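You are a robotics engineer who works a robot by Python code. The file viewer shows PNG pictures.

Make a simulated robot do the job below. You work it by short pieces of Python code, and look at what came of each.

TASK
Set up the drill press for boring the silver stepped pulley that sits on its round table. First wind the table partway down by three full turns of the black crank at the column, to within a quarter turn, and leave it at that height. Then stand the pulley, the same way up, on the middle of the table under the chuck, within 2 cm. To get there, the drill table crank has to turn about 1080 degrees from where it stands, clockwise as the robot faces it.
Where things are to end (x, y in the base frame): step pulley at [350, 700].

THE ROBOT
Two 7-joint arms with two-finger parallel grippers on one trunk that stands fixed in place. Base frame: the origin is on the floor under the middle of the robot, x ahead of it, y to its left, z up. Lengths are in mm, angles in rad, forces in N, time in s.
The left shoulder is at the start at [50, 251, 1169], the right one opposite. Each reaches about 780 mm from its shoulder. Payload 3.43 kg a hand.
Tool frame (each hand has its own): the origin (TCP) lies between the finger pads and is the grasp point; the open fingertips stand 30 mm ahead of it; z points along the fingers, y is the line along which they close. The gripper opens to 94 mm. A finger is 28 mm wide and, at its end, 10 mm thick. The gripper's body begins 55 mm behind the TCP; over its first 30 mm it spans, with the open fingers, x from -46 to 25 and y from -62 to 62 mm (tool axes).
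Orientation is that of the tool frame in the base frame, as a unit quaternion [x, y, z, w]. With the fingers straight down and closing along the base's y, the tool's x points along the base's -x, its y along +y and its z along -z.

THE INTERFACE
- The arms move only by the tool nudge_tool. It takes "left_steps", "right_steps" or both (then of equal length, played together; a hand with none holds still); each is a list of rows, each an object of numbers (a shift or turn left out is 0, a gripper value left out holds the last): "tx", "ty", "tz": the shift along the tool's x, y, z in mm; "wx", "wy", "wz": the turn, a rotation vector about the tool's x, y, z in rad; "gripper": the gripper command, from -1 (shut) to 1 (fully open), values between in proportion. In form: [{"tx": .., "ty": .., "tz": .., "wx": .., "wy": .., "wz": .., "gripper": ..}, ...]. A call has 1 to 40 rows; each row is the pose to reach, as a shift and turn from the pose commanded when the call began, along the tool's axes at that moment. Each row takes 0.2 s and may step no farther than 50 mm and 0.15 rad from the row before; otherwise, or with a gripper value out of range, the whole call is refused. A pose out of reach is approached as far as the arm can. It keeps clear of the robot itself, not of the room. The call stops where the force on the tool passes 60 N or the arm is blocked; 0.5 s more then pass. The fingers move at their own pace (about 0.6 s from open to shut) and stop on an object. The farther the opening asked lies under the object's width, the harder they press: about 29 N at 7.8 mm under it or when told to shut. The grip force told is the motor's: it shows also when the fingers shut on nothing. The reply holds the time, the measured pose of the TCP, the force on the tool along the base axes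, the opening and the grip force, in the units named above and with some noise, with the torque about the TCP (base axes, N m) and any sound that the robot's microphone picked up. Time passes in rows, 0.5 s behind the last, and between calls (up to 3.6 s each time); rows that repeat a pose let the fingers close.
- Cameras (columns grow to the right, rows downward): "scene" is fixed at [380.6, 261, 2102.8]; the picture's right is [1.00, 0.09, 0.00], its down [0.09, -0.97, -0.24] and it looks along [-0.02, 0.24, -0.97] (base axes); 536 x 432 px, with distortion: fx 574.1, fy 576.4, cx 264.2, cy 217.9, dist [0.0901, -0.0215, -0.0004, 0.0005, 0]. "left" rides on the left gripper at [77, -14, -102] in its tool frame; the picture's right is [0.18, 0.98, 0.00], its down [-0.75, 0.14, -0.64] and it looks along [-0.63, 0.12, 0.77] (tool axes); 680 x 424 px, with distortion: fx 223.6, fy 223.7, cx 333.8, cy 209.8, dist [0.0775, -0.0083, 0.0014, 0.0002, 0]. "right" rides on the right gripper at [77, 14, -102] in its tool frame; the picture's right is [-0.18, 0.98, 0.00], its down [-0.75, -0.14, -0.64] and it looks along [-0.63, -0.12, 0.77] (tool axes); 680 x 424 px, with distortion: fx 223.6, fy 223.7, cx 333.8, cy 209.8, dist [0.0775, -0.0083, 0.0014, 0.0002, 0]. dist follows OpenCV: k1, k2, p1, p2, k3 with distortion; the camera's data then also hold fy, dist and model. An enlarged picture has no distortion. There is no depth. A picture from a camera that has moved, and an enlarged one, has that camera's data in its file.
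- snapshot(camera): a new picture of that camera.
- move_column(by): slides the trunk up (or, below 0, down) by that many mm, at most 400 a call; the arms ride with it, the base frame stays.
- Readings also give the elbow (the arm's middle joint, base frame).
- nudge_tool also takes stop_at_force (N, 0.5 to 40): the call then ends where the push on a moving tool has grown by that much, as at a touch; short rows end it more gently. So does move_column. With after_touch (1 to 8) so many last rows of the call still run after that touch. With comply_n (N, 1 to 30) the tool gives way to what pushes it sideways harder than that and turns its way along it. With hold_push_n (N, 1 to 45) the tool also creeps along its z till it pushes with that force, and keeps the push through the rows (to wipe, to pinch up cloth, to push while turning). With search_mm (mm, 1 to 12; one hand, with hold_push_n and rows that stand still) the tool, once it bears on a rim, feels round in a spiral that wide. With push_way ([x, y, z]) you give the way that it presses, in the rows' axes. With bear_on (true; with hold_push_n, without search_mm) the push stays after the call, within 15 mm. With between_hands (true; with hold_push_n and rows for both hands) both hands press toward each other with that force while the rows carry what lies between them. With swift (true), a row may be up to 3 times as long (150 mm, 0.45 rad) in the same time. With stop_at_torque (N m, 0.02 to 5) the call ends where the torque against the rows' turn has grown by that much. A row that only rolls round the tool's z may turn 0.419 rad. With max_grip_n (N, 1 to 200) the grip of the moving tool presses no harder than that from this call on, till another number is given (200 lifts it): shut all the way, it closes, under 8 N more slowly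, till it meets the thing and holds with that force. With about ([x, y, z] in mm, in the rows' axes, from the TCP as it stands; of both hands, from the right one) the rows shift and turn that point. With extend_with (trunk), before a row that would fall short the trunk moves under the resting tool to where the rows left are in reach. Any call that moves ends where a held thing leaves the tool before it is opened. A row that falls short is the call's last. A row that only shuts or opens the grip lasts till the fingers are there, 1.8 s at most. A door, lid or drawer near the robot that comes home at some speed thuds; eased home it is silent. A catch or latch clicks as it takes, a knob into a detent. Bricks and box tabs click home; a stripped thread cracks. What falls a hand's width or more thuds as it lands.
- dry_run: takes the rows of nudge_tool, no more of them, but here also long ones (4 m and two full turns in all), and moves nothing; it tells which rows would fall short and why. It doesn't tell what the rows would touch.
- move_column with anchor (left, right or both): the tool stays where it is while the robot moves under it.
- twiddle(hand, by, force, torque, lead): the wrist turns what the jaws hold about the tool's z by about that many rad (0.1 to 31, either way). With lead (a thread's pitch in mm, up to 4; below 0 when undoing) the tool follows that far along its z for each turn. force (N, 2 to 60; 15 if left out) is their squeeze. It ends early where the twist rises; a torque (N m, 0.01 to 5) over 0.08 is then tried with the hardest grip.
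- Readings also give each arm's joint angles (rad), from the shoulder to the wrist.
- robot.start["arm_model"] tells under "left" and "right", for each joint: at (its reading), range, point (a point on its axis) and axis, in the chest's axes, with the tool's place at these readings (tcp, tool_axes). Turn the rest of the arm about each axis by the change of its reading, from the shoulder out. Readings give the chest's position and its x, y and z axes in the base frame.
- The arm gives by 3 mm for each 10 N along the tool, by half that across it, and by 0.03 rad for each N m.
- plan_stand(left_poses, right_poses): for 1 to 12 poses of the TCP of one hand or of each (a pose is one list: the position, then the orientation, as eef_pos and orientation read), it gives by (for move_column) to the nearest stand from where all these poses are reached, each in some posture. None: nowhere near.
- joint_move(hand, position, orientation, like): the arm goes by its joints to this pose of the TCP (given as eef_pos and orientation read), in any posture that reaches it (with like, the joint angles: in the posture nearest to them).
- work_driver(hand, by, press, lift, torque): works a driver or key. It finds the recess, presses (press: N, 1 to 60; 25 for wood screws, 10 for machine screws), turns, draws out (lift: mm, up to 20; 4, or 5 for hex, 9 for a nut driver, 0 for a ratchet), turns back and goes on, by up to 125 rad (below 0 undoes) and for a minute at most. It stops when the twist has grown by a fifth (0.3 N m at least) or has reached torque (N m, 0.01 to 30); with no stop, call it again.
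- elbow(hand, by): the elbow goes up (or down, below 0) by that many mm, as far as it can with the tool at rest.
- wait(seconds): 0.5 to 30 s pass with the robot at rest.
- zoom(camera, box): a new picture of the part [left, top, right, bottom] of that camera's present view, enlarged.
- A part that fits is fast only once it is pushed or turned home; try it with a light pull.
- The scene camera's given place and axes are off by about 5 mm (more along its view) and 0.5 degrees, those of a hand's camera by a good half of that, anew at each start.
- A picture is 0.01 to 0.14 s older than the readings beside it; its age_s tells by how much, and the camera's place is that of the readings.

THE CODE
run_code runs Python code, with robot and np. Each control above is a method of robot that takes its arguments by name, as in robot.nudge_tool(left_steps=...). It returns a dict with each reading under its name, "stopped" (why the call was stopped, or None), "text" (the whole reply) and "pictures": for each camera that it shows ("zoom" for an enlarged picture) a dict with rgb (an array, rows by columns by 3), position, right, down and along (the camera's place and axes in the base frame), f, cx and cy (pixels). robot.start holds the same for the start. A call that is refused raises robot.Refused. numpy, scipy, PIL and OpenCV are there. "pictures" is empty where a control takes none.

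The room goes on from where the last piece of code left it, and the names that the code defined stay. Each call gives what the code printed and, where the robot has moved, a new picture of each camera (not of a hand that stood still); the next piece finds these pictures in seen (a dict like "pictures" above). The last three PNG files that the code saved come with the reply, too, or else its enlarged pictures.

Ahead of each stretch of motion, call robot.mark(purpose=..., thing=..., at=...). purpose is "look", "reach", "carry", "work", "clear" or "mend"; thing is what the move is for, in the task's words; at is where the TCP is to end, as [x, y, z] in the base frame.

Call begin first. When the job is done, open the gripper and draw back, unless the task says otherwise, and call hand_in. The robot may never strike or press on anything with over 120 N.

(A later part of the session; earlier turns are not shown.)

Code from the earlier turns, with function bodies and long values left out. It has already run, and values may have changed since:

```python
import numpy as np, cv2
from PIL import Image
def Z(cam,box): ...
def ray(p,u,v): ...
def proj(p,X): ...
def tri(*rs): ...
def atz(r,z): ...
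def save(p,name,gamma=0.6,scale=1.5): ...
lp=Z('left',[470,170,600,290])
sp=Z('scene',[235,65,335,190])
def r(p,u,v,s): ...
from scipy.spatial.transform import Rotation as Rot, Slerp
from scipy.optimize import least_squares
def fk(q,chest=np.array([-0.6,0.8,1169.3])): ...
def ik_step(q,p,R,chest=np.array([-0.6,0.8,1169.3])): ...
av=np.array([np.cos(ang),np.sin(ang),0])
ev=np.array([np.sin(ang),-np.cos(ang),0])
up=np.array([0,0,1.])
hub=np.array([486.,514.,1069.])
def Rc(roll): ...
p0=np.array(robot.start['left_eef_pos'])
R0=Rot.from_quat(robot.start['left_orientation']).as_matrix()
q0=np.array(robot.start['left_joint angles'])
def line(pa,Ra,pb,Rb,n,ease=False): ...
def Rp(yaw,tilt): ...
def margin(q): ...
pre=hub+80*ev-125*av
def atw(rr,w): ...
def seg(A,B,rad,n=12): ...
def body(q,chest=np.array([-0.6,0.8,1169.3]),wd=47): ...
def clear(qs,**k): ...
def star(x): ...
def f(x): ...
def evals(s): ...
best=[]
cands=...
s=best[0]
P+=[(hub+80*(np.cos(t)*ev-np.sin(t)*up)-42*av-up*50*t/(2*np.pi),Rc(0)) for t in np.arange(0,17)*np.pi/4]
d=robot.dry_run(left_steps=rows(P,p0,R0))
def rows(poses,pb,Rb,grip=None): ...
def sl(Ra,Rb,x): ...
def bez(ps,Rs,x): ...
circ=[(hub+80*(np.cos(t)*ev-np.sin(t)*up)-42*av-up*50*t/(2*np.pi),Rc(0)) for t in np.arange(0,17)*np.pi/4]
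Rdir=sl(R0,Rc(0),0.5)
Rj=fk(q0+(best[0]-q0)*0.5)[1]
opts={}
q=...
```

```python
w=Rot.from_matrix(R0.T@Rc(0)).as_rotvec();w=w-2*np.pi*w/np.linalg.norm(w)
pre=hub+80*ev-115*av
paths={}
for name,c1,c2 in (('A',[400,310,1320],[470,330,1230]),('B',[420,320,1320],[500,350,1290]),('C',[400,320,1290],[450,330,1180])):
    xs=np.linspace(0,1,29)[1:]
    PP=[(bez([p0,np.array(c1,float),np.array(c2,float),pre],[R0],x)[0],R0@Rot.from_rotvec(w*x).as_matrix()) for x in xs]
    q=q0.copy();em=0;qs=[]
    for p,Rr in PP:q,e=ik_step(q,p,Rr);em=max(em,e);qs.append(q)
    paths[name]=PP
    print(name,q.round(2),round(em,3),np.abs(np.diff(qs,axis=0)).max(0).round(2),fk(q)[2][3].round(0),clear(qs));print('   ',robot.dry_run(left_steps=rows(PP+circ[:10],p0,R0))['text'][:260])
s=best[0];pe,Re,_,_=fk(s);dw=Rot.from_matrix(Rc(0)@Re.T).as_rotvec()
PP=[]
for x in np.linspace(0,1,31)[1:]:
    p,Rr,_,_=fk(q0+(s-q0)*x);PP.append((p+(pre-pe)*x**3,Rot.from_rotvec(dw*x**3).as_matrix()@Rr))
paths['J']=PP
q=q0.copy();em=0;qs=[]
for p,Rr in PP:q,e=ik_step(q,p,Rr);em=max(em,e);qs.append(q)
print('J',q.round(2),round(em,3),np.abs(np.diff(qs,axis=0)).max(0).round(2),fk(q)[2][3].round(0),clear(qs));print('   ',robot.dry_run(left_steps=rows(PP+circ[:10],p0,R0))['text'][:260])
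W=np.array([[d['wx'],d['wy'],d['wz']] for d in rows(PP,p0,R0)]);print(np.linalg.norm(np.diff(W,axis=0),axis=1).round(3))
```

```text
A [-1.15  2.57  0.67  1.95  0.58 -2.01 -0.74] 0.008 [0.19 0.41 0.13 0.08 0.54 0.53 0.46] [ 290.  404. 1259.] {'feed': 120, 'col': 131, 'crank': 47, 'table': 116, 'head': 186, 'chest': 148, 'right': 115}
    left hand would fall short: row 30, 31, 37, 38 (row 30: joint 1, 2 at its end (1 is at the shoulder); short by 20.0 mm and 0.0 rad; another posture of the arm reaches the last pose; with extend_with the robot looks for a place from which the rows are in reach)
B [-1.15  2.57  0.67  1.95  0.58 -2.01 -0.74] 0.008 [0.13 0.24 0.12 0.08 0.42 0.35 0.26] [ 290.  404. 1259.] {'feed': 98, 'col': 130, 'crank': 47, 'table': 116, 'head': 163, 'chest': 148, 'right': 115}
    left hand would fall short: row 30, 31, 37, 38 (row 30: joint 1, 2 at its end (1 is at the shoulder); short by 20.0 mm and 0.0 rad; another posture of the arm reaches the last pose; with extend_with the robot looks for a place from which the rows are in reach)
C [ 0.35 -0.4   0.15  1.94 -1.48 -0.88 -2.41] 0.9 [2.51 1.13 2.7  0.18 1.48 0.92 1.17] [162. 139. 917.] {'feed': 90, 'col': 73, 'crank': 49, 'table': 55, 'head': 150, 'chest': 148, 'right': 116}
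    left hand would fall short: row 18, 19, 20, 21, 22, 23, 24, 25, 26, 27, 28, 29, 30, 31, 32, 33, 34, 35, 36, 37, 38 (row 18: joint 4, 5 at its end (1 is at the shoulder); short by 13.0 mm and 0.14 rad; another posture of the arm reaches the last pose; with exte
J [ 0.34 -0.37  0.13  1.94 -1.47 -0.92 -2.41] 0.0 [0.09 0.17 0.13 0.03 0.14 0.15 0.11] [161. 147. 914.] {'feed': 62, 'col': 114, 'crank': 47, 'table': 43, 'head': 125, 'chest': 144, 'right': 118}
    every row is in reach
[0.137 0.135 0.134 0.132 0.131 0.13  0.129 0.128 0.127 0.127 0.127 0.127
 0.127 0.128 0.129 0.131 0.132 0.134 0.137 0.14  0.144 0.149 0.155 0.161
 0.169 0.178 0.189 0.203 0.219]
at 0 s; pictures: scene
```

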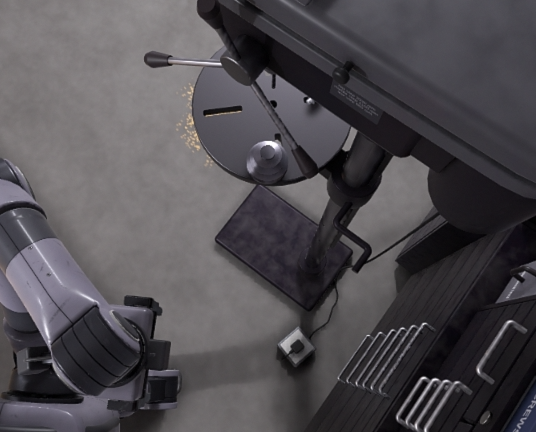

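```python
def Jp(x):
    p,Rr,_,_=fk(q0+(s-q0)*x);return (p+(pre-pe)*x**3,Rot.from_rotvec(dw*x**3).as_matrix()@Rr)
xs=np.linspace(0,1,301);W=np.array([[d['wx'],d['wy'],d['wz']] for d in rows([Jp(x) for x in xs],p0,R0)])
L=np.r_[0,np.cumsum(np.linalg.norm(np.diff(W,axis=0),axis=1))];n=int(np.ceil(L[-1]/0.142))
PP=[Jp(x) for x in np.interp(np.linspace(0,L[-1],n+1)[1:],L,xs)]
def gv(wd): return 2*wd/94-1
cmd_p,cmd_R=p0.copy(),R0.copy()
def go(poses,grip=None,**k):
    global cmd_p,cmd_R,last
    last=robot.nudge_tool(left_steps=rows(poses,cmd_p,cmd_R,grip),**k)
    mp=np.array(last['left_eef_pos']);mR=Rot.from_quat(last['left_orientation']).as_matrix()
    cmd_p,cmd_R=np.array(poses[-1][0]),np.array(poses[-1][1])
    print('stopped',last['stopped'],'t',last['t'],'pos',mp,'err',(mp-cmd_p).round(1),'rot err',Rot.from_matrix(mR@cmd_R.T).as_rotvec().round(3))
    print({k_:last[k_] for k_ in last if k_.startswith('left_') and k_ not in('left_eef_pos','left_orientation')},last.get('chest position'))
    print({k_:v for k_,v in last.items() if not k_.startswith(('left_','right_')) and k_ not in ('stopped','text','t','pictures','chest axes','chest position','trunk travel left (down, up)')})
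    if last['stopped']: cmd_p,cmd_R=mp,mR
    return last
robot.mark(purpose='reach',thing='black crank',at=[float(x) for x in hub+80*ev-42*av])
print(n)
_=go(PP,[None]*(n-8)+list(np.linspace(1,gv(48),9)[1:]))
```

```text
31
stopped None t 6.7 pos [ 495.4  375.4 1069.1] err [0.8 1.2 0.1] rot err [ 0.001 -0.001  0.005]
{'left_force': [0.1, -0.3, 0.6], 'left_torque': [0.0, -0.02, 0.0], 'left_width': 48.2, 'left_grip_force': 0.1, 'left_joint angles': [0.333, -0.129, -0.04, 1.944, -1.33, -1.159, -2.361], 'left_elbow': [165.7, 213.9, 896.4]} [-0.6, 1.0, 1169.2]
{"left joints allow a turn about the tool's z of": [0.698, -0.175]}
at 7 s; pictures: scene, left
```

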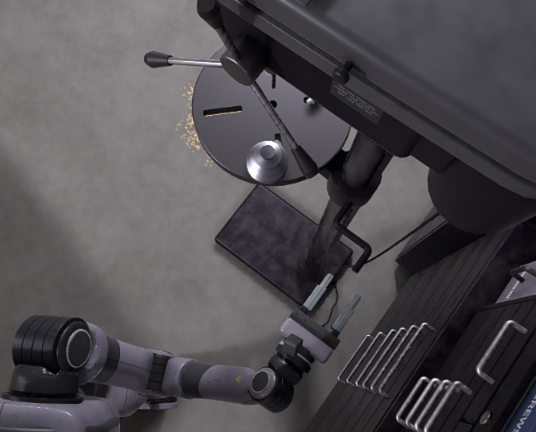

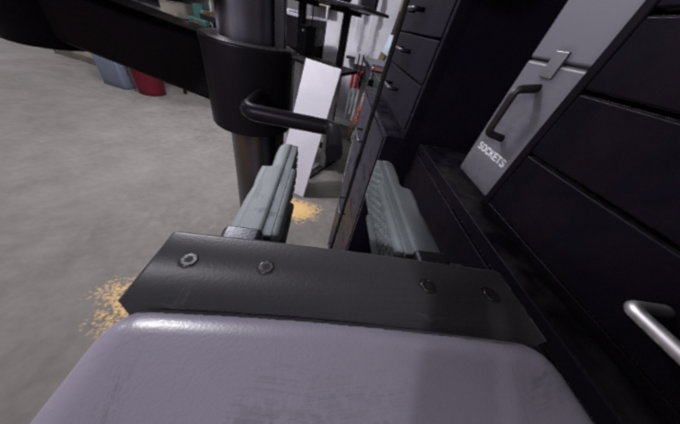

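```python
h1=Z('left',[225,75,375,175]);s1=Z('scene',[290,190,390,340])
def overlay(p,pts,name,gamma=0.45,scale=1.5,lines=True):
    im=(255*(p['rgb']/255.)**gamma).astype(np.uint8);im=cv2.resize(im,None,fx=scale,fy=scale,interpolation=cv2.INTER_CUBIC)
    for P_ in pts:
        uv=(proj(p,np.array(P_,float))+0.5)*scale-0.5
        for i,x in enumerate(uv):
            cv2.circle(im,(int(round(x[0])),int(round(x[1]))),2 if len(uv)<10 else 0,(255,0,0),-1)
            if i and lines:cv2.line(im,tuple(int(round(v)) for v in uv[i-1]),tuple(int(round(v)) for v in x),(0,255,0),1)
    Image.fromarray(im).save(name)
def crankpts(h,t):
    d=80*(np.cos(t)*ev-np.sin(t)*up);return [h+48*av,h,h+d,h+d-50*av]
mp=np.array(last['left_eef_pos'])
ft=[[mp+30*av+24*ev],[mp+30*av-24*ev]]
overlay(h1,[crankpts(hub,0)]+ft,'a.png');overlay(s1,[crankpts(hub,0)]+ft,'b.png',scale=2)
```

```text
at 7 s; pictures: a.png, b.png
```

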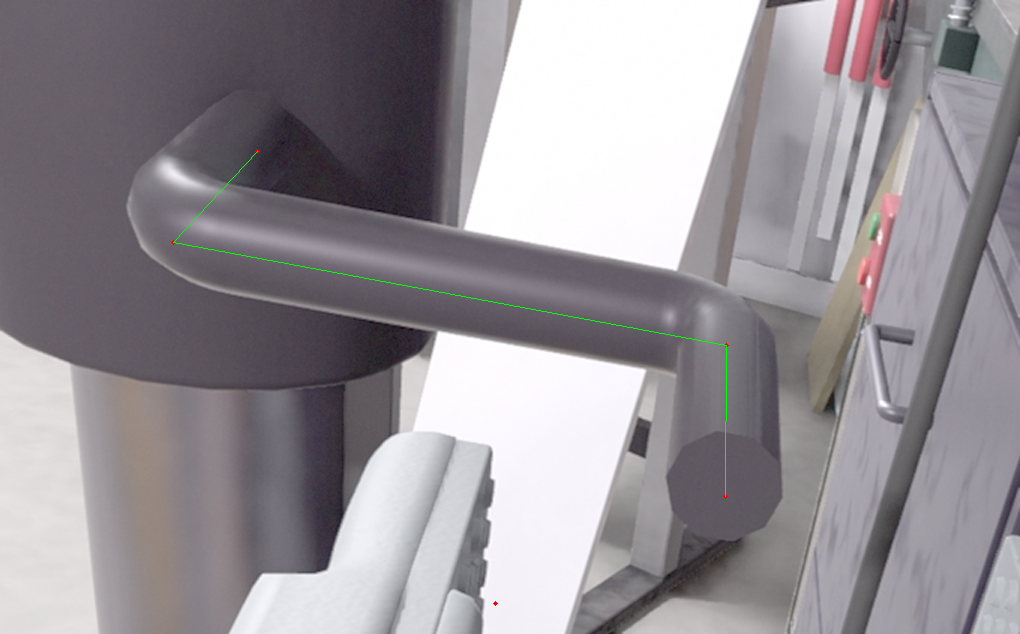

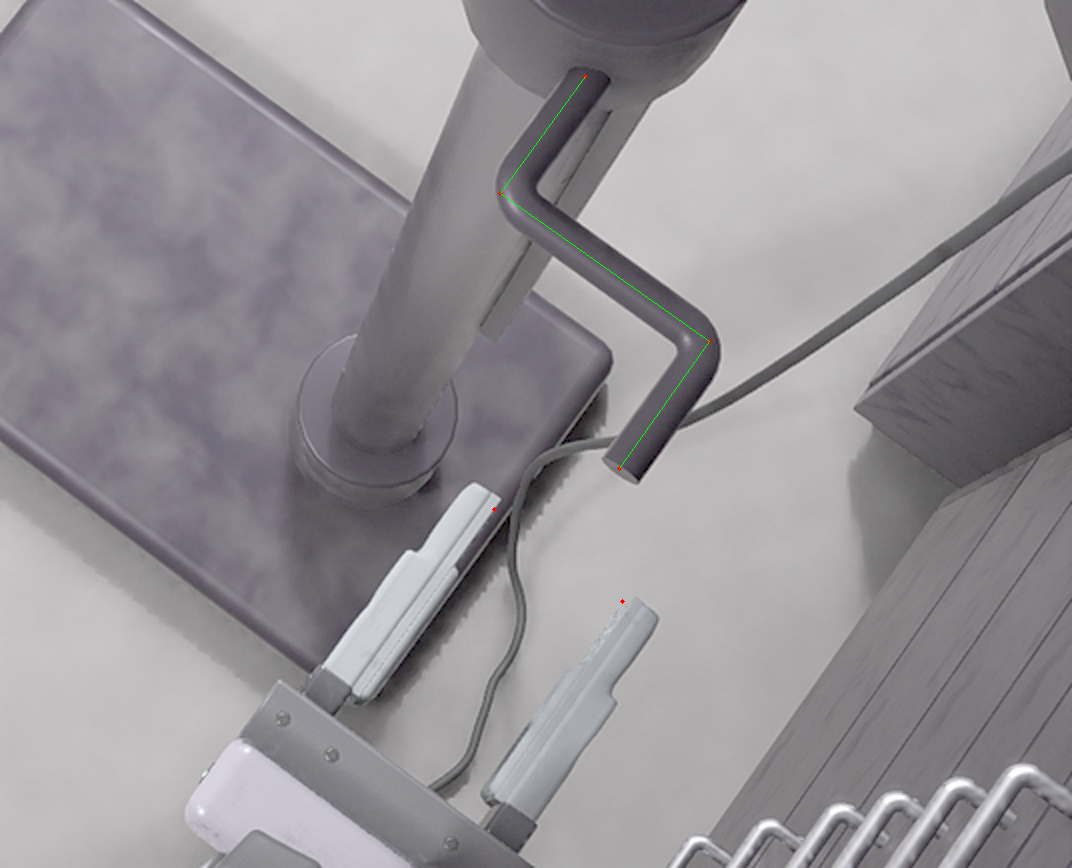

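```python
print(tri(r(h1,724,486,1.5),r(s1,621,470,2)),crankpts(hub,0)[3])
for q_,w_ in (((724,486),-50),((165,226),0),((727,330),0),((250,137),48)):
    X=atw(r(h1,*q_,1.5),w_);print((X-hub)@ev,X[2])
hub0=hub-0.4*ev+1.6*up;RAD=80.3;WG=-43
g0=hub0+RAD*ev+WG*av
robot.mark(purpose='reach',thing='black crank',at=[float(x) for x in g0])
P=line(cmd_p,cmd_R,g0,Rc(0),4,ease=True)
_=go(P+[P[-1]],[gv(44),gv(38),gv(32),gv(28),-1],max_grip_n=14)
```

```text
(array([ 528.377,  429.258, 1070.504]), [0.6, 0.6]) [ 528.381  429.716 1069.   ]
79.63915228845538 1070.3269345226906
-1.0075697499895757 1071.0389453509918
79.78234068690846 1071.2097936960272
-1.0756437371106846 1071.0390108586828
stopped None t 8.8 pos [ 531.6  437.4 1072.2] err [-0.3  1.7  1.6] rot err [-0.    -0.     0.002]
{'left_force': [1.1, 0.3, 1.6], 'left_torque': [0.07, 0.01, 0.08], 'left_width': 15.3, 'left_grip_force': 14.5, 'left_joint angles': [0.447, -0.017, 0.091, 1.796, -1.194, -1.068, -2.354], 'left_elbow': [196.5, 247.8, 908.8]} [-0.7, 0.7, 1169.2]
{"left joints allow a turn about the tool's z of": [2.094, -1.571]}
at 9 s; pictures: scene, left
```

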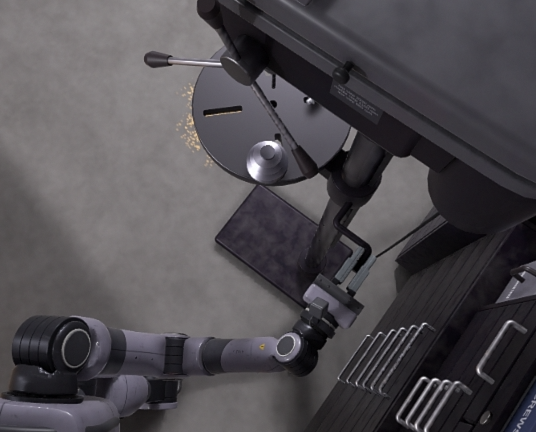

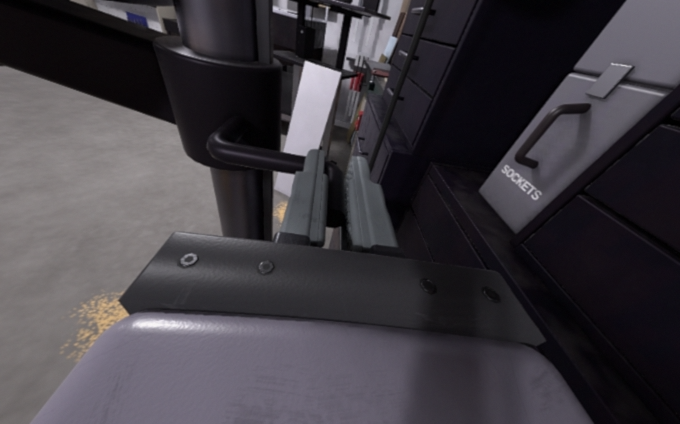

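```python
h2=Z('left',[150,40,410,240]);overlay(h2,[crankpts(hub0,0)],'a.png')
def cpose(t,pitch,dz=0): return (hub0+RAD*(np.cos(t)*ev-np.sin(t)*up)+WG*av-up*(pitch*t/(2*np.pi)-dz),Rc(0))
robot.mark(purpose='work',thing='black crank',at=[float(x) for x in cpose(np.pi/2,16)[0]])
ts=np.radians([5,13,23,34,45,56,67,77,85,90])
_=go([cpose(t,16) for t in ts])
h3=Z('left',[220,0,480,240]);overlay(h3,[crankpts(hub0-4*up,np.pi/2)],'b.png')
s3=Z('scene',[290,150,390,300]);overlay(s3,[crankpts(hub0-4*up,np.pi/2)],'c.png',scale=2)
```

```text
stopped None t 11.2 pos [466.6 475.5 985.8] err [ 3.3 -2.  -0.5] rot err [-0.001  0.002 -0.005]
{'left_force': [3.7, -4.6, 0.5], 'left_torque': [0.03, 0.06, -0.08], 'left_width': 14.1, 'left_grip_force': 13.5, 'left_joint angles': [0.112, 0.052, 0.171, 1.909, -1.169, -0.944, -2.149], 'left_elbow': [103.1, 268.8, 874.2]} [0.4, -0.7, 1168.9]
{"left joints allow a turn about the tool's z of": [1.571, -0.524]}
at 11 s; pictures: scene, left, a.png, b.png, c.png
```

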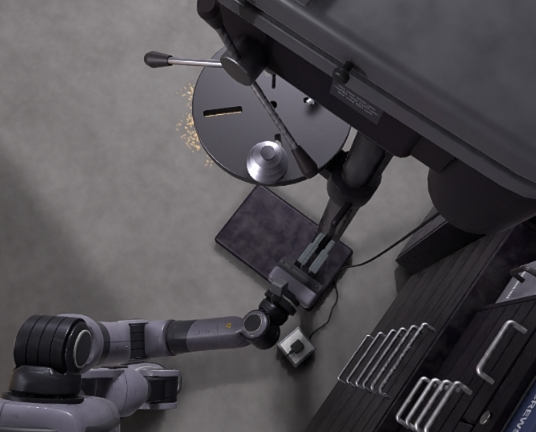

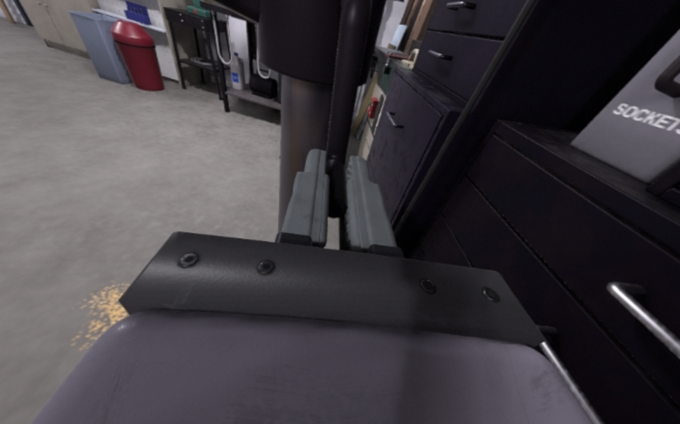

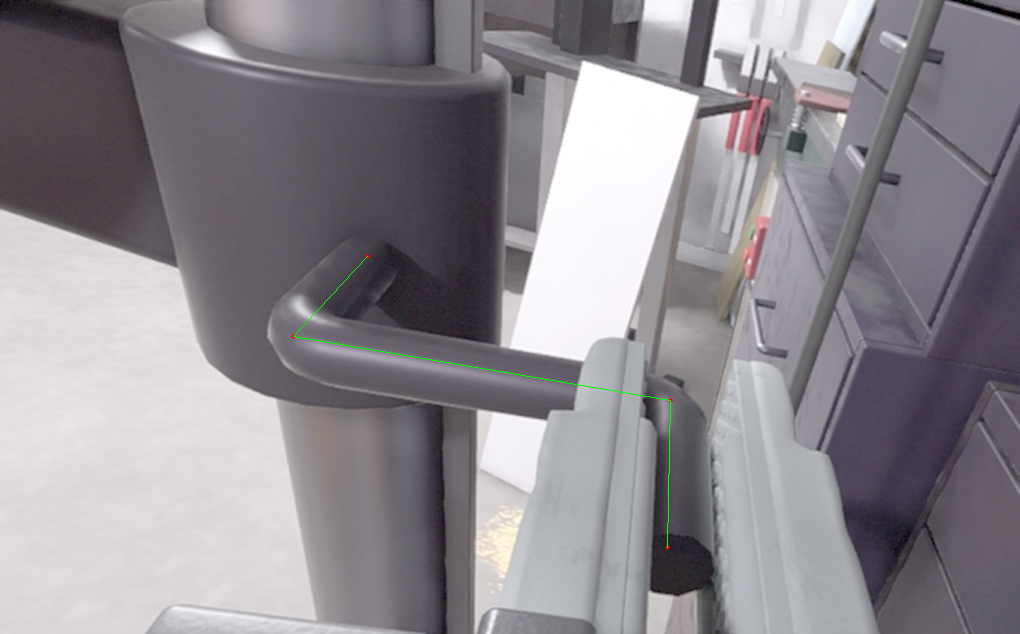

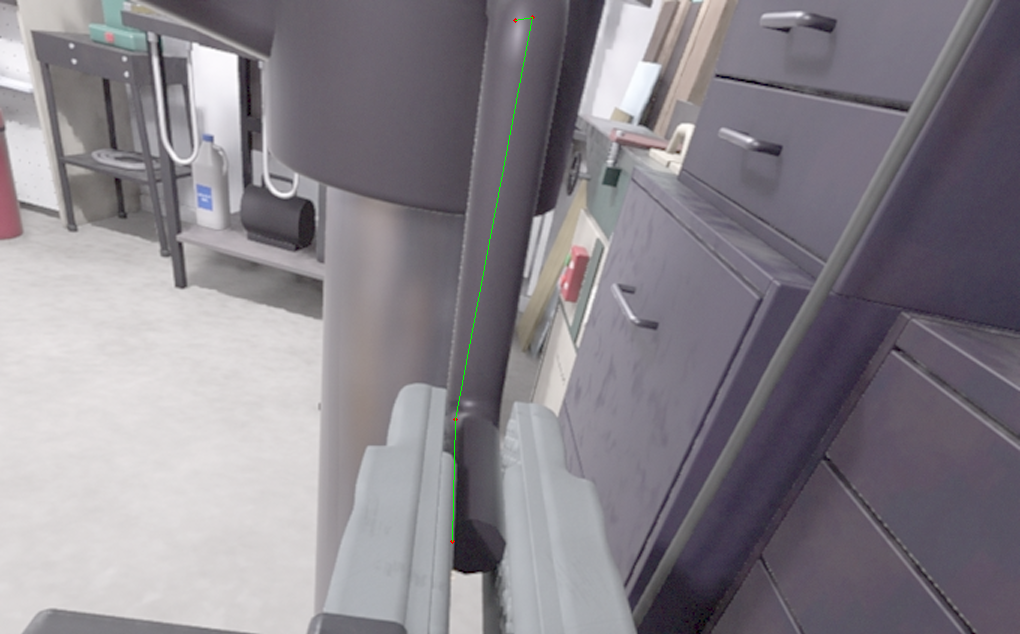

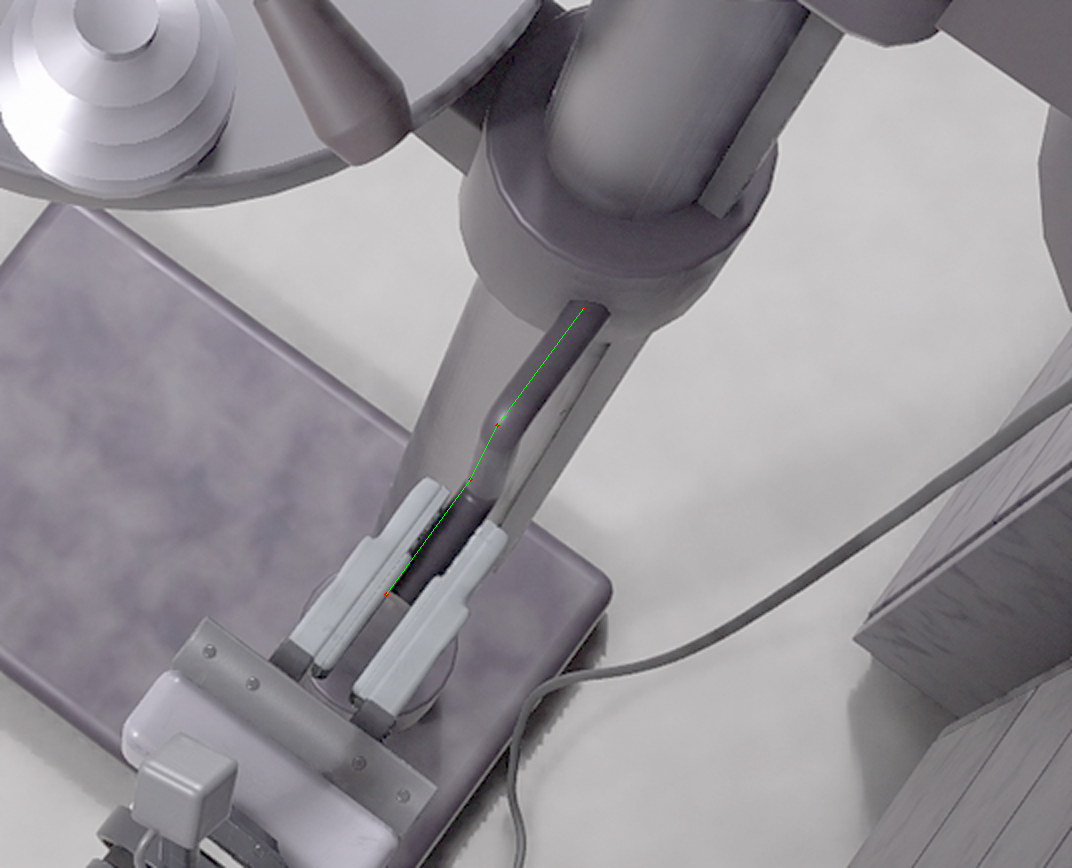

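```python
def gray(p): return cv2.GaussianBlur(cv2.cvtColor(p['rgb'],cv2.COLOR_RGB2GRAY).astype(np.float32),(0,0),1.0)
def drop(maxd=120):
    cur=Z('scene',[235,65,335,190]);G0=gray(sp);G1=gray(cur)
    out=[]
    for (u0,v0,u1,v1) in [(20,128,135,182),(222,228,265,262)]:
        uv=np.array([(u,v) for u in range(u0,u1) for v in range(v0,v1)],float)
        X=np.array([atz(ray(sp,*x),1148) for x in uv]);I0=G0[uv[:,1].astype(int),uv[:,0].astype(int)]
        bestc=[]
        for d in np.arange(-3,maxd,0.2):
            q=proj(cur,X-d*up).astype(np.float32)
            I1=cv2.remap(G1,q[:,0].reshape(-1,1),q[:,1].reshape(-1,1),cv2.INTER_LINEAR).ravel()
            bestc.append((np.corrcoef(I0,I1)[0,1],d))
        out.append(np.round(max(bestc),2))
    return out
print(drop(30))
mp=np.array(last['left_eef_pos'])
X=atw(r(h2,680,565,1.5),-50);print('start tip rel',(X-np.array([531.6,437.4,1072.2]))@np.stack([up,ev,av],1),X[2])
X=atw(r(h3,476,546,1.5),-50);print('now tip rel',(X-mp)@np.stack([up,ev,av],1),X[2],(X-hub0)@ev)
```

```text
[array([1. , 1.8]), array([1. , 1.8])]
start tip rel [-5.231  3.749 -8.239] 1066.9686034201839
now tip rel [ 0.506  0.974 -7.025] 986.3056336681694 4.798865437351896
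at 11 s; pictures: 055_zoom.png
```

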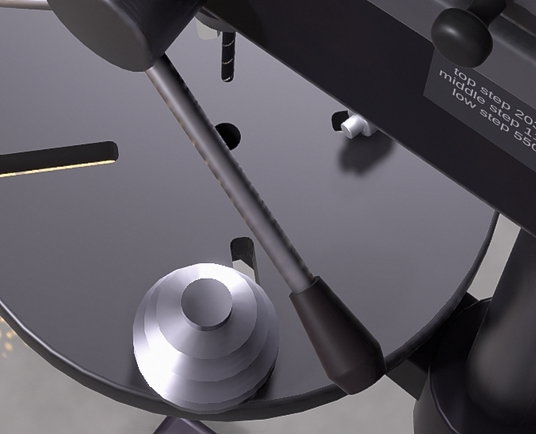

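```python
PITCH=7.6
robot.mark(purpose='work',thing='black crank',at=[float(x) for x in cpose(6*np.pi,PITCH)[0]])
ts=np.radians([96,106,118,130,142,154,166,178,190,202,210])
dzs=np.linspace(-2.1,-1,len(ts))
_=go([cpose(t,PITCH,d) for t,d in zip(ts,dzs)])
t=ts[-1];dd=drop(30);print(dd)
h3=Z('left',[260,100,460,260]);overlay(h3,[crankpts(hub0-dd[0][1]*up,t-0.05),[np.array(last['left_eef_pos'])-7*av]],'b.png')
```

```text
stopped None t 13.7 pos [ 401.5  514.3 1103.2] err [-2.4  0.7 -2.1] rot err [-0.002  0.004 -0.006]
{'left_force': [-6.4, 0.4, -2.8], 'left_torque': [-0.04, 0.14, -0.25], 'left_width': 14.1, 'left_grip_force': 14.2, 'left_joint angles': [0.157, 0.234, 0.3, 2.285, -0.731, -1.194, -2.597], 'left_elbow': [111.8, 324.9, 887.7]} [-0.9, 0.3, 1169.5]
{"left joints allow a turn about the tool's z of": [1.396, -1.222]}
[array([1. , 4.6]), array([0.99, 4.4 ])]
at 14 s; pictures: scene, left, b.png
```

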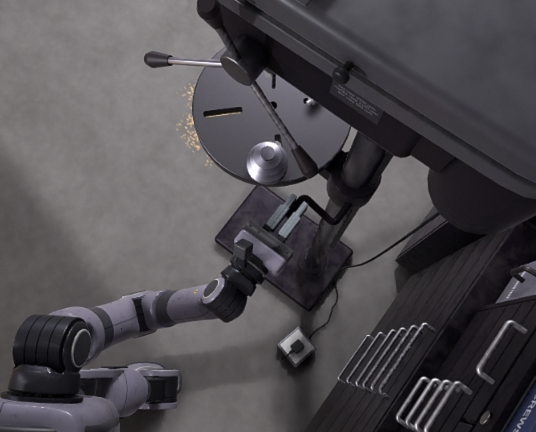

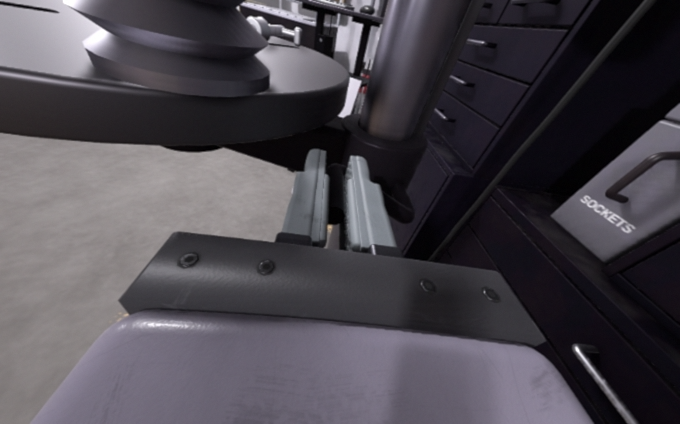

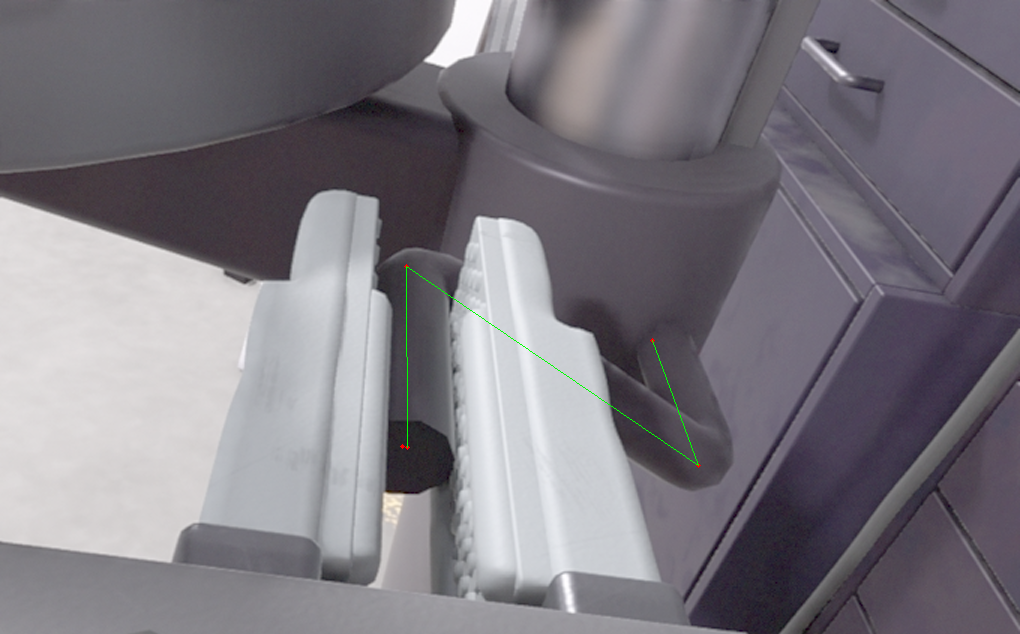

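```python
pv1=Z('left',[60,0,320,150]);save(pv1,'a.png',gamma=0.6)
PITCH=8.0
ts=np.radians(np.r_[215,np.linspace(225,615,33),625,630])
_=go([cpose(t,PITCH,-0.5) for t in ts])
t=ts[-1];dd=drop(40);print(dd)
h3=Z('left',[260,100,460,260]);overlay(h3,[crankpts(hub0-dd[0][1]*up,t-0.05),[np.array(last['left_eef_pos'])-7*av]],'b.png')
pv2=Z('left',[20,0,280,190]);save(pv2,'c.png',gamma=0.6)
```

```text
stopped None t 21.3 pos [ 461.4  478.5 1138.7] err [-1.9  1.   2.3] rot err [ 0.004 -0.001 -0.009]
{'left_force': [-5.3, 2.6, 2.5], 'left_torque': [-0.04, 0.16, -0.29], 'left_width': 14.1, 'left_grip_force': 13.9, 'left_joint angles': [0.398, 0.333, 0.045, 2.122, -0.82, -1.375, -2.52], 'left_elbow': [177.5, 350.1, 918.5]} [-1.0, 0.2, 1169.7]
{"left joints allow a turn about the tool's z of": [1.222, -2.094]}
[array([ 1. , 13.6]), array([ 0.97, 13.4 ])]
at 21 s; pictures: scene, left, a.png, b.png, c.png
```

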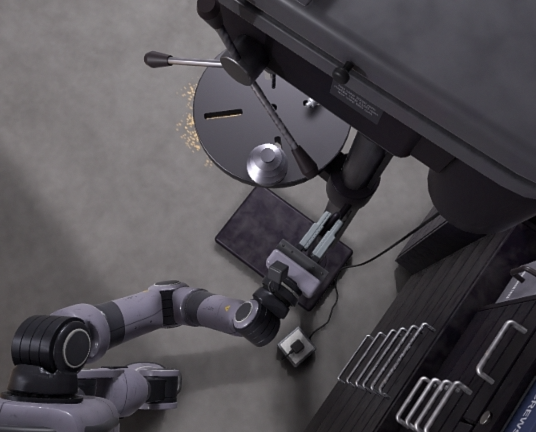

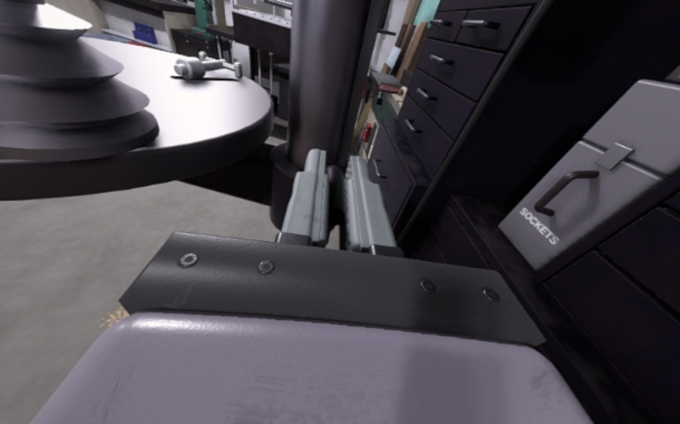

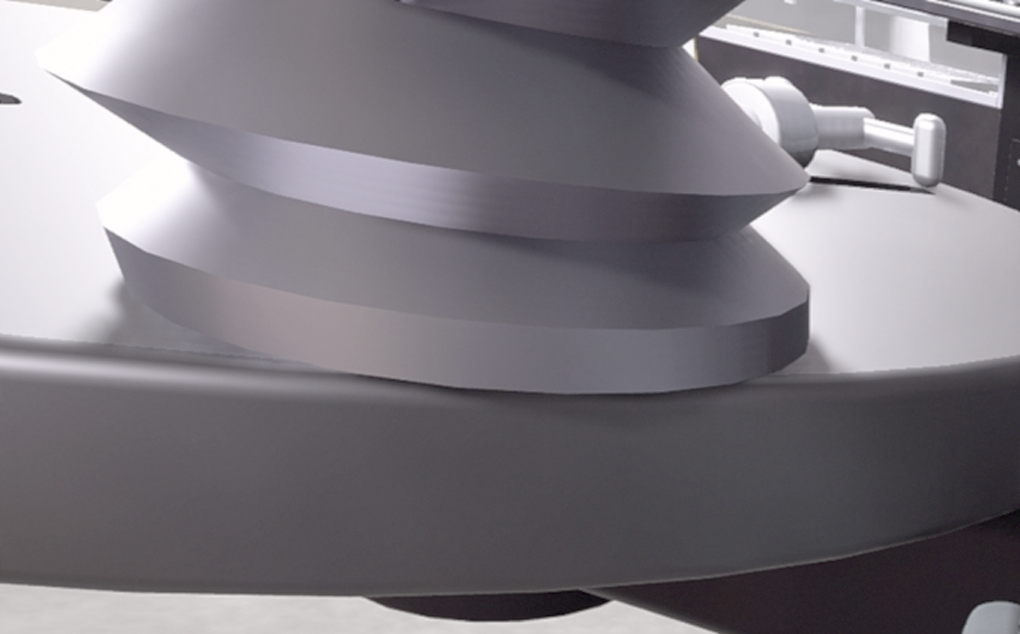

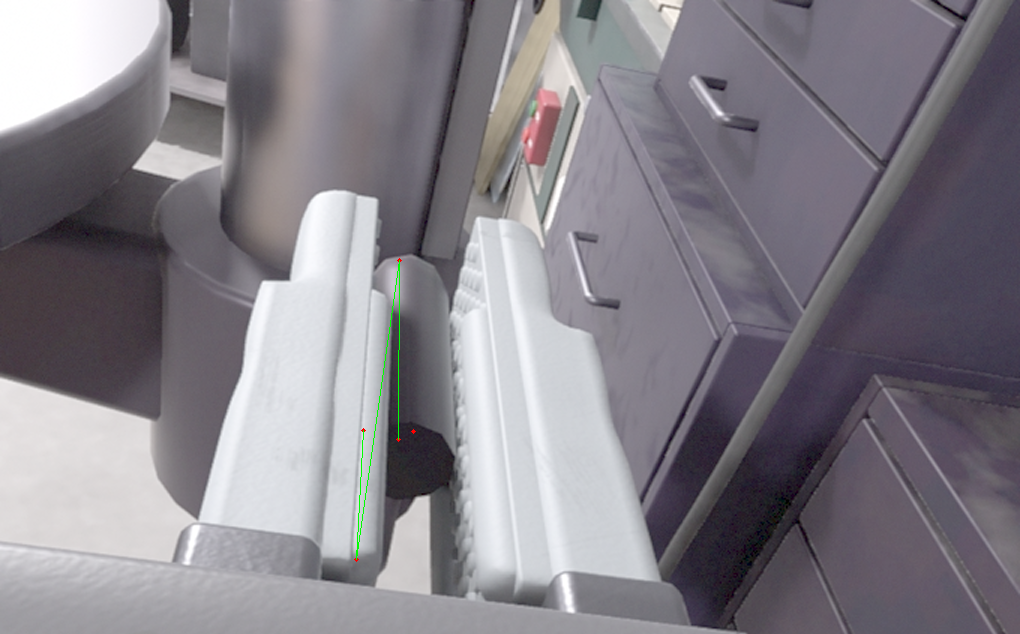

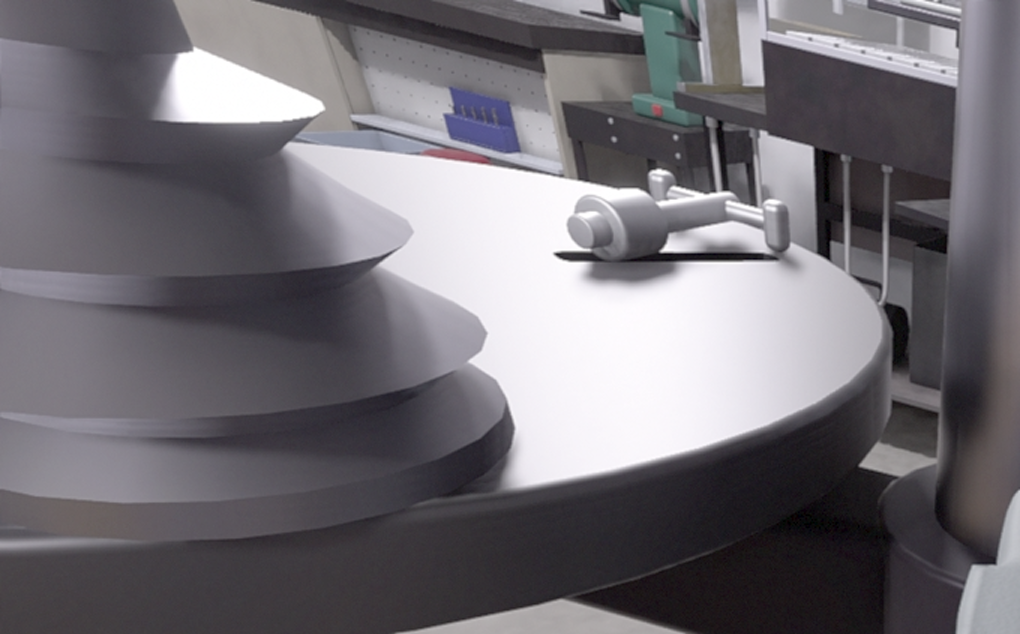

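```python
ts=np.radians(np.r_[635,np.linspace(645,1067,36),1077,1082])
_=go([cpose(t,PITCH,-1.2) for t in ts])
t=ts[-1];dd=drop(40);print(dd)
h3=Z('left',[150,40,410,240]);overlay(h3,[crankpts(hub0-dd[0][1]*up,0),[np.array(last['left_eef_pos'])-7*av]],'b.png')
```

```text
stopped None t 29.5 pos [ 530.5  435.2 1045.9] err [-1.4 -0.6  3.3] rot err [ 0.009 -0.008  0.   ]
{'left_force': [-0.8, -1.1, 4.0], 'left_torque': [0.08, 0.02, -0.1], 'left_width': 14.2, 'left_grip_force': 14.7, 'left_joint angles': [0.419, 0.346, -0.234, 1.765, -1.005, -1.37, -2.082], 'left_elbow': [178.0, 345.5, 918.2]} [-0.8, -0.2, 1169.7]
{"left joints allow a turn about the tool's z of": [2.094, -4.014]}
[array([ 0.99, 23.4 ]), array([ 0.97, 23.  ])]
at 29 s; pictures: scene, left, b.png
```

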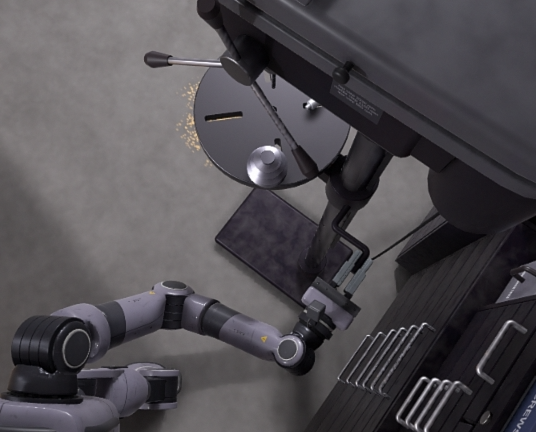

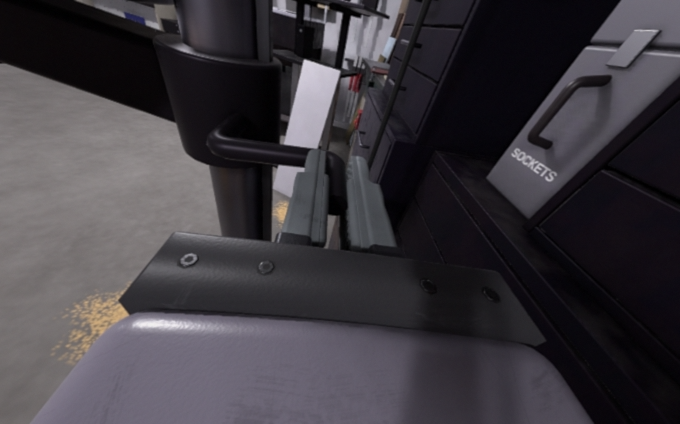

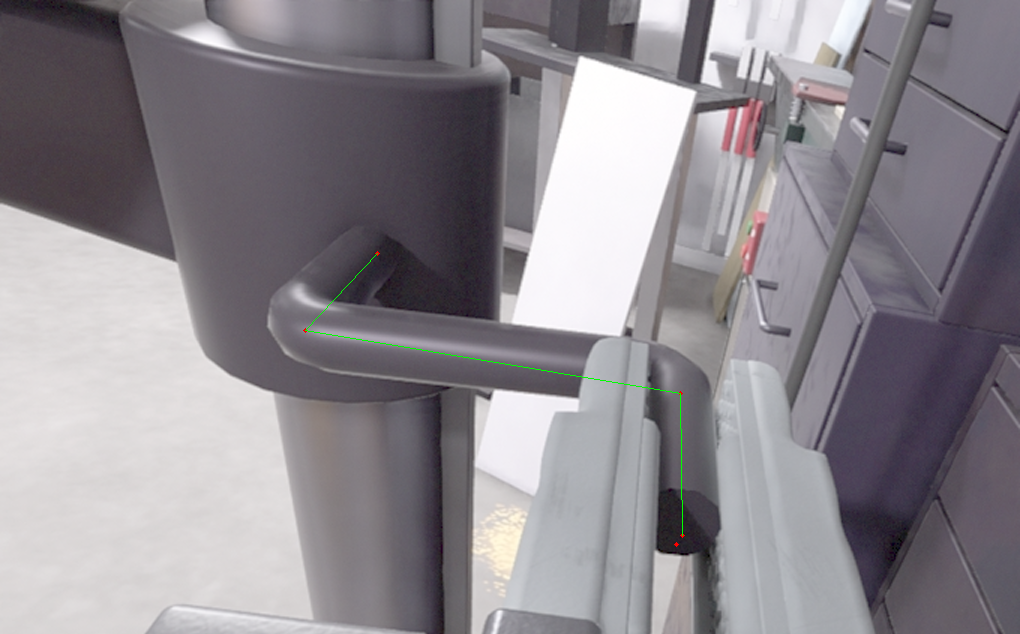

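```python
OBS=[(pv1,1.5,4.6,0,[(135,295),(200,335),(300,362),(450,386),(600,393),(720,384),(805,350)]),
(pv1,1.5,4.6,1,[(100,215),(140,252),(210,278),(300,300),(430,319),(570,328),(680,327),(770,315),(808,295)]),
(pv1,1.5,4.6,2,[(38,62),(90,92),(200,125),(330,152),(480,174),(620,190),(730,196),(806,185)]),
(pv2,1.5,13.8,0,[(60,533),(200,540),(330,525),(450,492),(505,450)]),
(pv2,1.5,13.8,1,[(50,498),(170,502),(290,492),(400,472),(480,443),(512,415)]),
(pv2,1.5,13.8,2,[(20,415),(150,418),(280,412),(400,390),(470,358),(486,330)]),
(pv2,1.5,13.8,3,[(20,268),(150,275),(280,272),(370,258),(412,232)]),
(pv2,1.5,13.8,4,[(20,113),(150,121),(270,122),(323,110)]),
(pv2,1.5,13.8,5,[(20,43),(110,52),(190,50)]),
(lp,1.5,0,6,[(462,350),(490,367),(530,357),(554,325),(530,309),(490,319)]),
(lp,1.5,0,4,[(397,330),(440,275),(510,252),(575,285)]),
(lp,1.5,0,3,[(348,300),(400,240),(500,203),(560,230)]),
(sp,2,0,6,[(362,603),(465,603),(413,554),(413,652)]),
(sp,2,0,4,[(313,620),(515,620),(413,523),(413,715)]),
(sp,2,0,3,[(289,640),(537,640),(413,759)]),
(sp,2,0,2,[(266,665),(559,665),(413,804)])]
th=np.linspace(0,2*np.pi,1500)
def f(x):
    e=[]
    for p,scl,dr,k,pts in OBS:
        C=np.stack([x[0]+x[2+k]*np.cos(th),x[1]+x[2+k]*np.sin(th),np.full_like(th,x[9+k]-dr)],1)
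        if p is sp:C=C+[x[16],x[17],0]
        if p is lp:C=C+[x[18],0,x[19]]
        for u,v in pts:
            o,d=r(p,u,v,scl);e.append(np.linalg.norm(np.cross(C-o,d),axis=1).min())
    return e+list(x[16:]*0.1)+[x[2]-x[3],x[7]-x[8]]
o=least_squares(f,np.array([353,588,36,36,36,30,24,12,12,1148,1154,1168,1184,1198,1205,1210,0,0,0,0.]),diff_step=None)
print(o.x[:2],o.x[2:9],o.x[9:16],o.x[16:],np.abs(o.fun).max(),np.sqrt(np.mean(o.fun**2)))
PF=o.x.copy()
print('key tip',atz(r(pv2,578,228,1.5),PF[9]-13.8+9),tri((r(pv2,578,228,1.5)[0]+13.8*up,r(pv2,578,228,1.5)[1]),r(sp,694,262,2),r(lp,583,390,1.5)))
sh=Z('scene',[260,240,400,380]);mp=np.array(last['left_eef_pos'])
overlay(sh,[[mp,mp-55*av,mp-85*av,mp-135*av,mp-190*av],[mp+Rc(0)@np.array([77,-14,-102.])]],'a.png',scale=2)
```

```text
[353.282 580.3  ] [35.773 36.066 35.823 29.509 23.897 12.019 12.055] [1153.692 1159.364 1170.763 1185.839 1200.773 1205.801 1212.002] [ 3.12   8.239 -8.155  8.723] 1.735326035487341 0.4723139371601106
key tip [ 412.586  690.415 1148.892] (array([ 414.315,  708.273, 1158.987]), [0.8, 4.1, 3.7])
at 29 s; pictures: a.png
```

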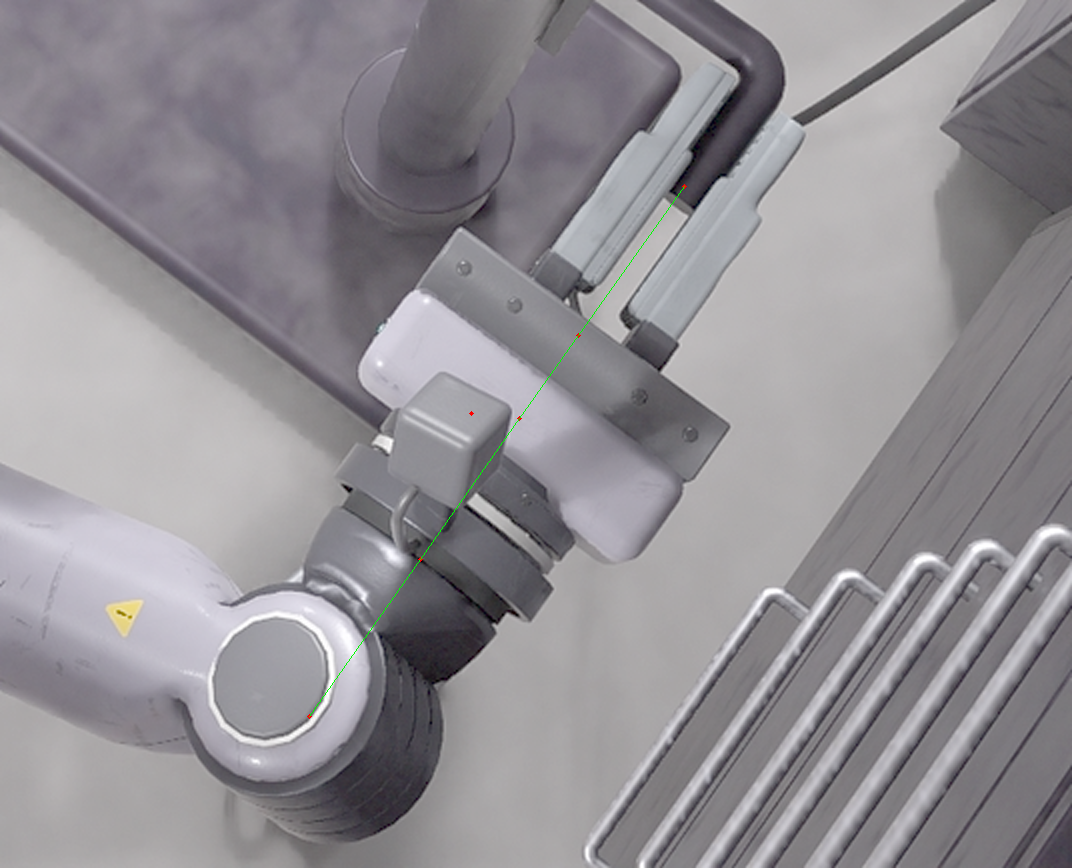

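```python
TZ=1151-24.;pc=np.array([353.,585.,TZ])
def transit(yaw,tilt,n=13):
    Rg=Rp(np.radians(yaw),np.radians(tilt));hd=np.array([np.cos(np.radians(yaw)),np.sin(np.radians(yaw)),0])
    g=pc+41*up;pg=g-95*hd+14*up
    A=cmd_p-48*av+3*up
    P=[(cmd_p-14*av+3*up,cmd_R),(cmd_p-31*av+3*up,cmd_R),(A,cmd_R)]
    for x in np.linspace(0,1,n+1)[1:]:
        P.append((bez([A,A-55*av+10*up,pg-35*hd+25*ev,pg],[cmd_R],x)[0],sl(cmd_R,Rg,x)))
    return P,g,Rg,hd
for yaw in (70,78,86):
    for tilt in (15,20,25):
        P,g,Rg,hd=transit(yaw,tilt)
        tgt=np.array([350,700,TZ+41])
        tips=np.array([p+R_@np.array([x,y,30]) for p,R_ in P for x in(-12,12) for y in (-57,-47,47,57)])
        cl=(np.linalg.norm(tips[:,:2]-pc[:2],axis=1)-36).min()
        P=P+line(P[-1][0],Rg,g,Rg,3)+line(g+10*up,Rg,tgt+10*up,Rg,3)+[(tgt,Rg),(tgt-100*hd+10*up,Rg),(tgt-200*hd+20*up,Rg)]
        q=np.array(last['left_joint angles']);mm=np.ones(7)*9;qs=[]
        for pp,Rr in P:q,e=ik_step(q,pp,Rr);mm=np.minimum(mm,margin(q));qs.append(q)
        print(yaw,tilt,round(cl),mm.round(2),clear(qs)['feed'],robot.dry_run(left_steps=rows(P,cmd_p,cmd_R))['text'][:200])
```

```text
70 15 43 [1.52 0.65 1.89 0.   1.78 0.   0.  ] 76 left hand would fall short: row 25 (row 25: joint 4, 6 at its end (1 is at the shoulder); short by 23.0 mm and 0.0 rad; the last pose is in reach with the trunk moved by -50.0 mm; with extend_with the
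70 20 42 [1.53 0.64 1.9  0.   1.78 0.   0.  ] 68 left hand would fall short: row 15, 16, 25 (row 15: joint 6, 7 at its end (1 is at the shoulder); short by 6.0 mm and 0.017 rad; the last pose is in reach with the trunk moved by -50.0 mm; with extend
70 25 42 [1.53 0.62 1.92 0.   1.79 0.   0.  ] 61 left hand would fall short: row 14, 15, 16, 17, 25 (row 14: joint 6, 7 at its end (1 is at the shoulder); short by 11.0 mm and 0.017 rad; another posture of the arm reaches the last pose; with extend_
78 15 43 [1.53 0.63 1.95 0.09 1.75 0.01 0.02] 69 every row is in reach
78 20 42 [1.53 0.61 1.95 0.11 1.77 0.   0.  ] 62 left hand would fall short: row 25 (row 25: joint 6, 7 at its end (1 is at the shoulder); short by 19.0 mm and 0.0 rad; another posture of the arm reaches the last pose; with extend_with the robot loo
78 25 42 [1.53 0.58 1.96 0.15 1.78 0.   0.  ] 56 left hand would fall short: row 15, 16, 25 (row 15: joint 6, 7 at its end (1 is at the shoulder); short by 8.0 mm and 0.017 rad; another posture of the arm reaches the last pose; with extend_with the 
86 15 43 [1.53 0.6  2.01 0.27 1.68 0.09 0.1 ] 62 every row is in reach
86 20 42 [1.53 0.58 1.99 0.28 1.68 0.05 0.04] 56 every row is in reach
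86 25 42 [1.53 0.55 1.97 0.29 1.66 0.   0.  ] 51 every row is in reach
at 29 s; pictures: scene
```

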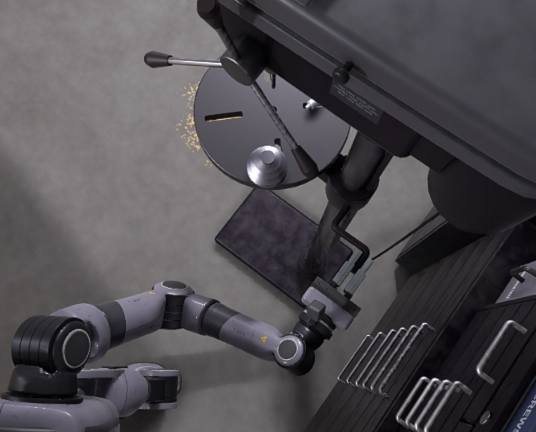

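```python
P,g,Rg,hd=transit(86,18,n=12)
robot.mark(purpose='clear',thing='black crank',at=[float(x) for x in P[2][0]])
_=go([(cmd_p,cmd_R)]+P[:3],[gv(34),gv(40),gv(46),gv(52)])
if not last['stopped']:
    robot.mark(purpose='reach',thing='silver stepped pulley',at=[float(x) for x in g])
    _=go(P[3:],list(np.linspace(gv(56),1,8))+[1]*4)
pv3=Z('left',[230,70,470,250])
def pul(c,rs_=(36,36,36,30,24,12,12),hs=(0,6,17.5,33,48,53,59)):
    t=np.linspace(0,2*np.pi,60);return [np.stack([c[0]+a_*np.cos(t),c[1]+a_*np.sin(t),np.full_like(t,c[2]+h_)],1) for a_,h_ in zip(rs_,hs)]
overlay(pv3,pul(pc)+[[np.array([350,700,TZ])]],'a.png',gamma=0.7);save(pv3,'b.png',gamma=0.7)
print(drop(40))
```

```text
stopped None t 31.6 pos [ 506.8  395.4 1046.6] err [-0.2  0.6  1. ] rot err [-0.    -0.005 -0.002]
{'left_force': [-0.3, -0.1, 0.4], 'left_torque': [-0.03, 0.02, -0.02], 'left_width': 52.0, 'left_grip_force': 0.0, 'left_joint angles': [0.374, 0.288, -0.293, 1.873, -1.068, -1.463, -2.126], 'left_elbow': [172.7, 330.9, 907.9]} [1.1, -0.4, 1170.2]
{"left joints allow a turn about the tool's z of": [1.396, -3.491]}
stopped None t 34.5 pos [ 346.3  491.9 1181.5] err [-0.1  1.7 -0.5] rot err [-0.    -0.004  0.001]
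{'left_force': [-0.1, -0.7, -0.9], 'left_torque': [-0.02, -0.01, -0.02], 'left_width': 93.9, 'left_grip_force': 0.0, 'left_joint angles': [0.733, 0.096, 0.178, 2.211, -1.26, -1.784, -2.96], 'left_elbow': [263.6, 282.3, 962.5]} [-1.1, -0.6, 1169.0]
{"left joints allow a turn about the tool's z of": [0.0, -5.236]}
[array([ 0.99, 23.4 ]), array([ 0.97, 23.  ])]
at 34 s; pictures: scene, left, a.png, b.png
```

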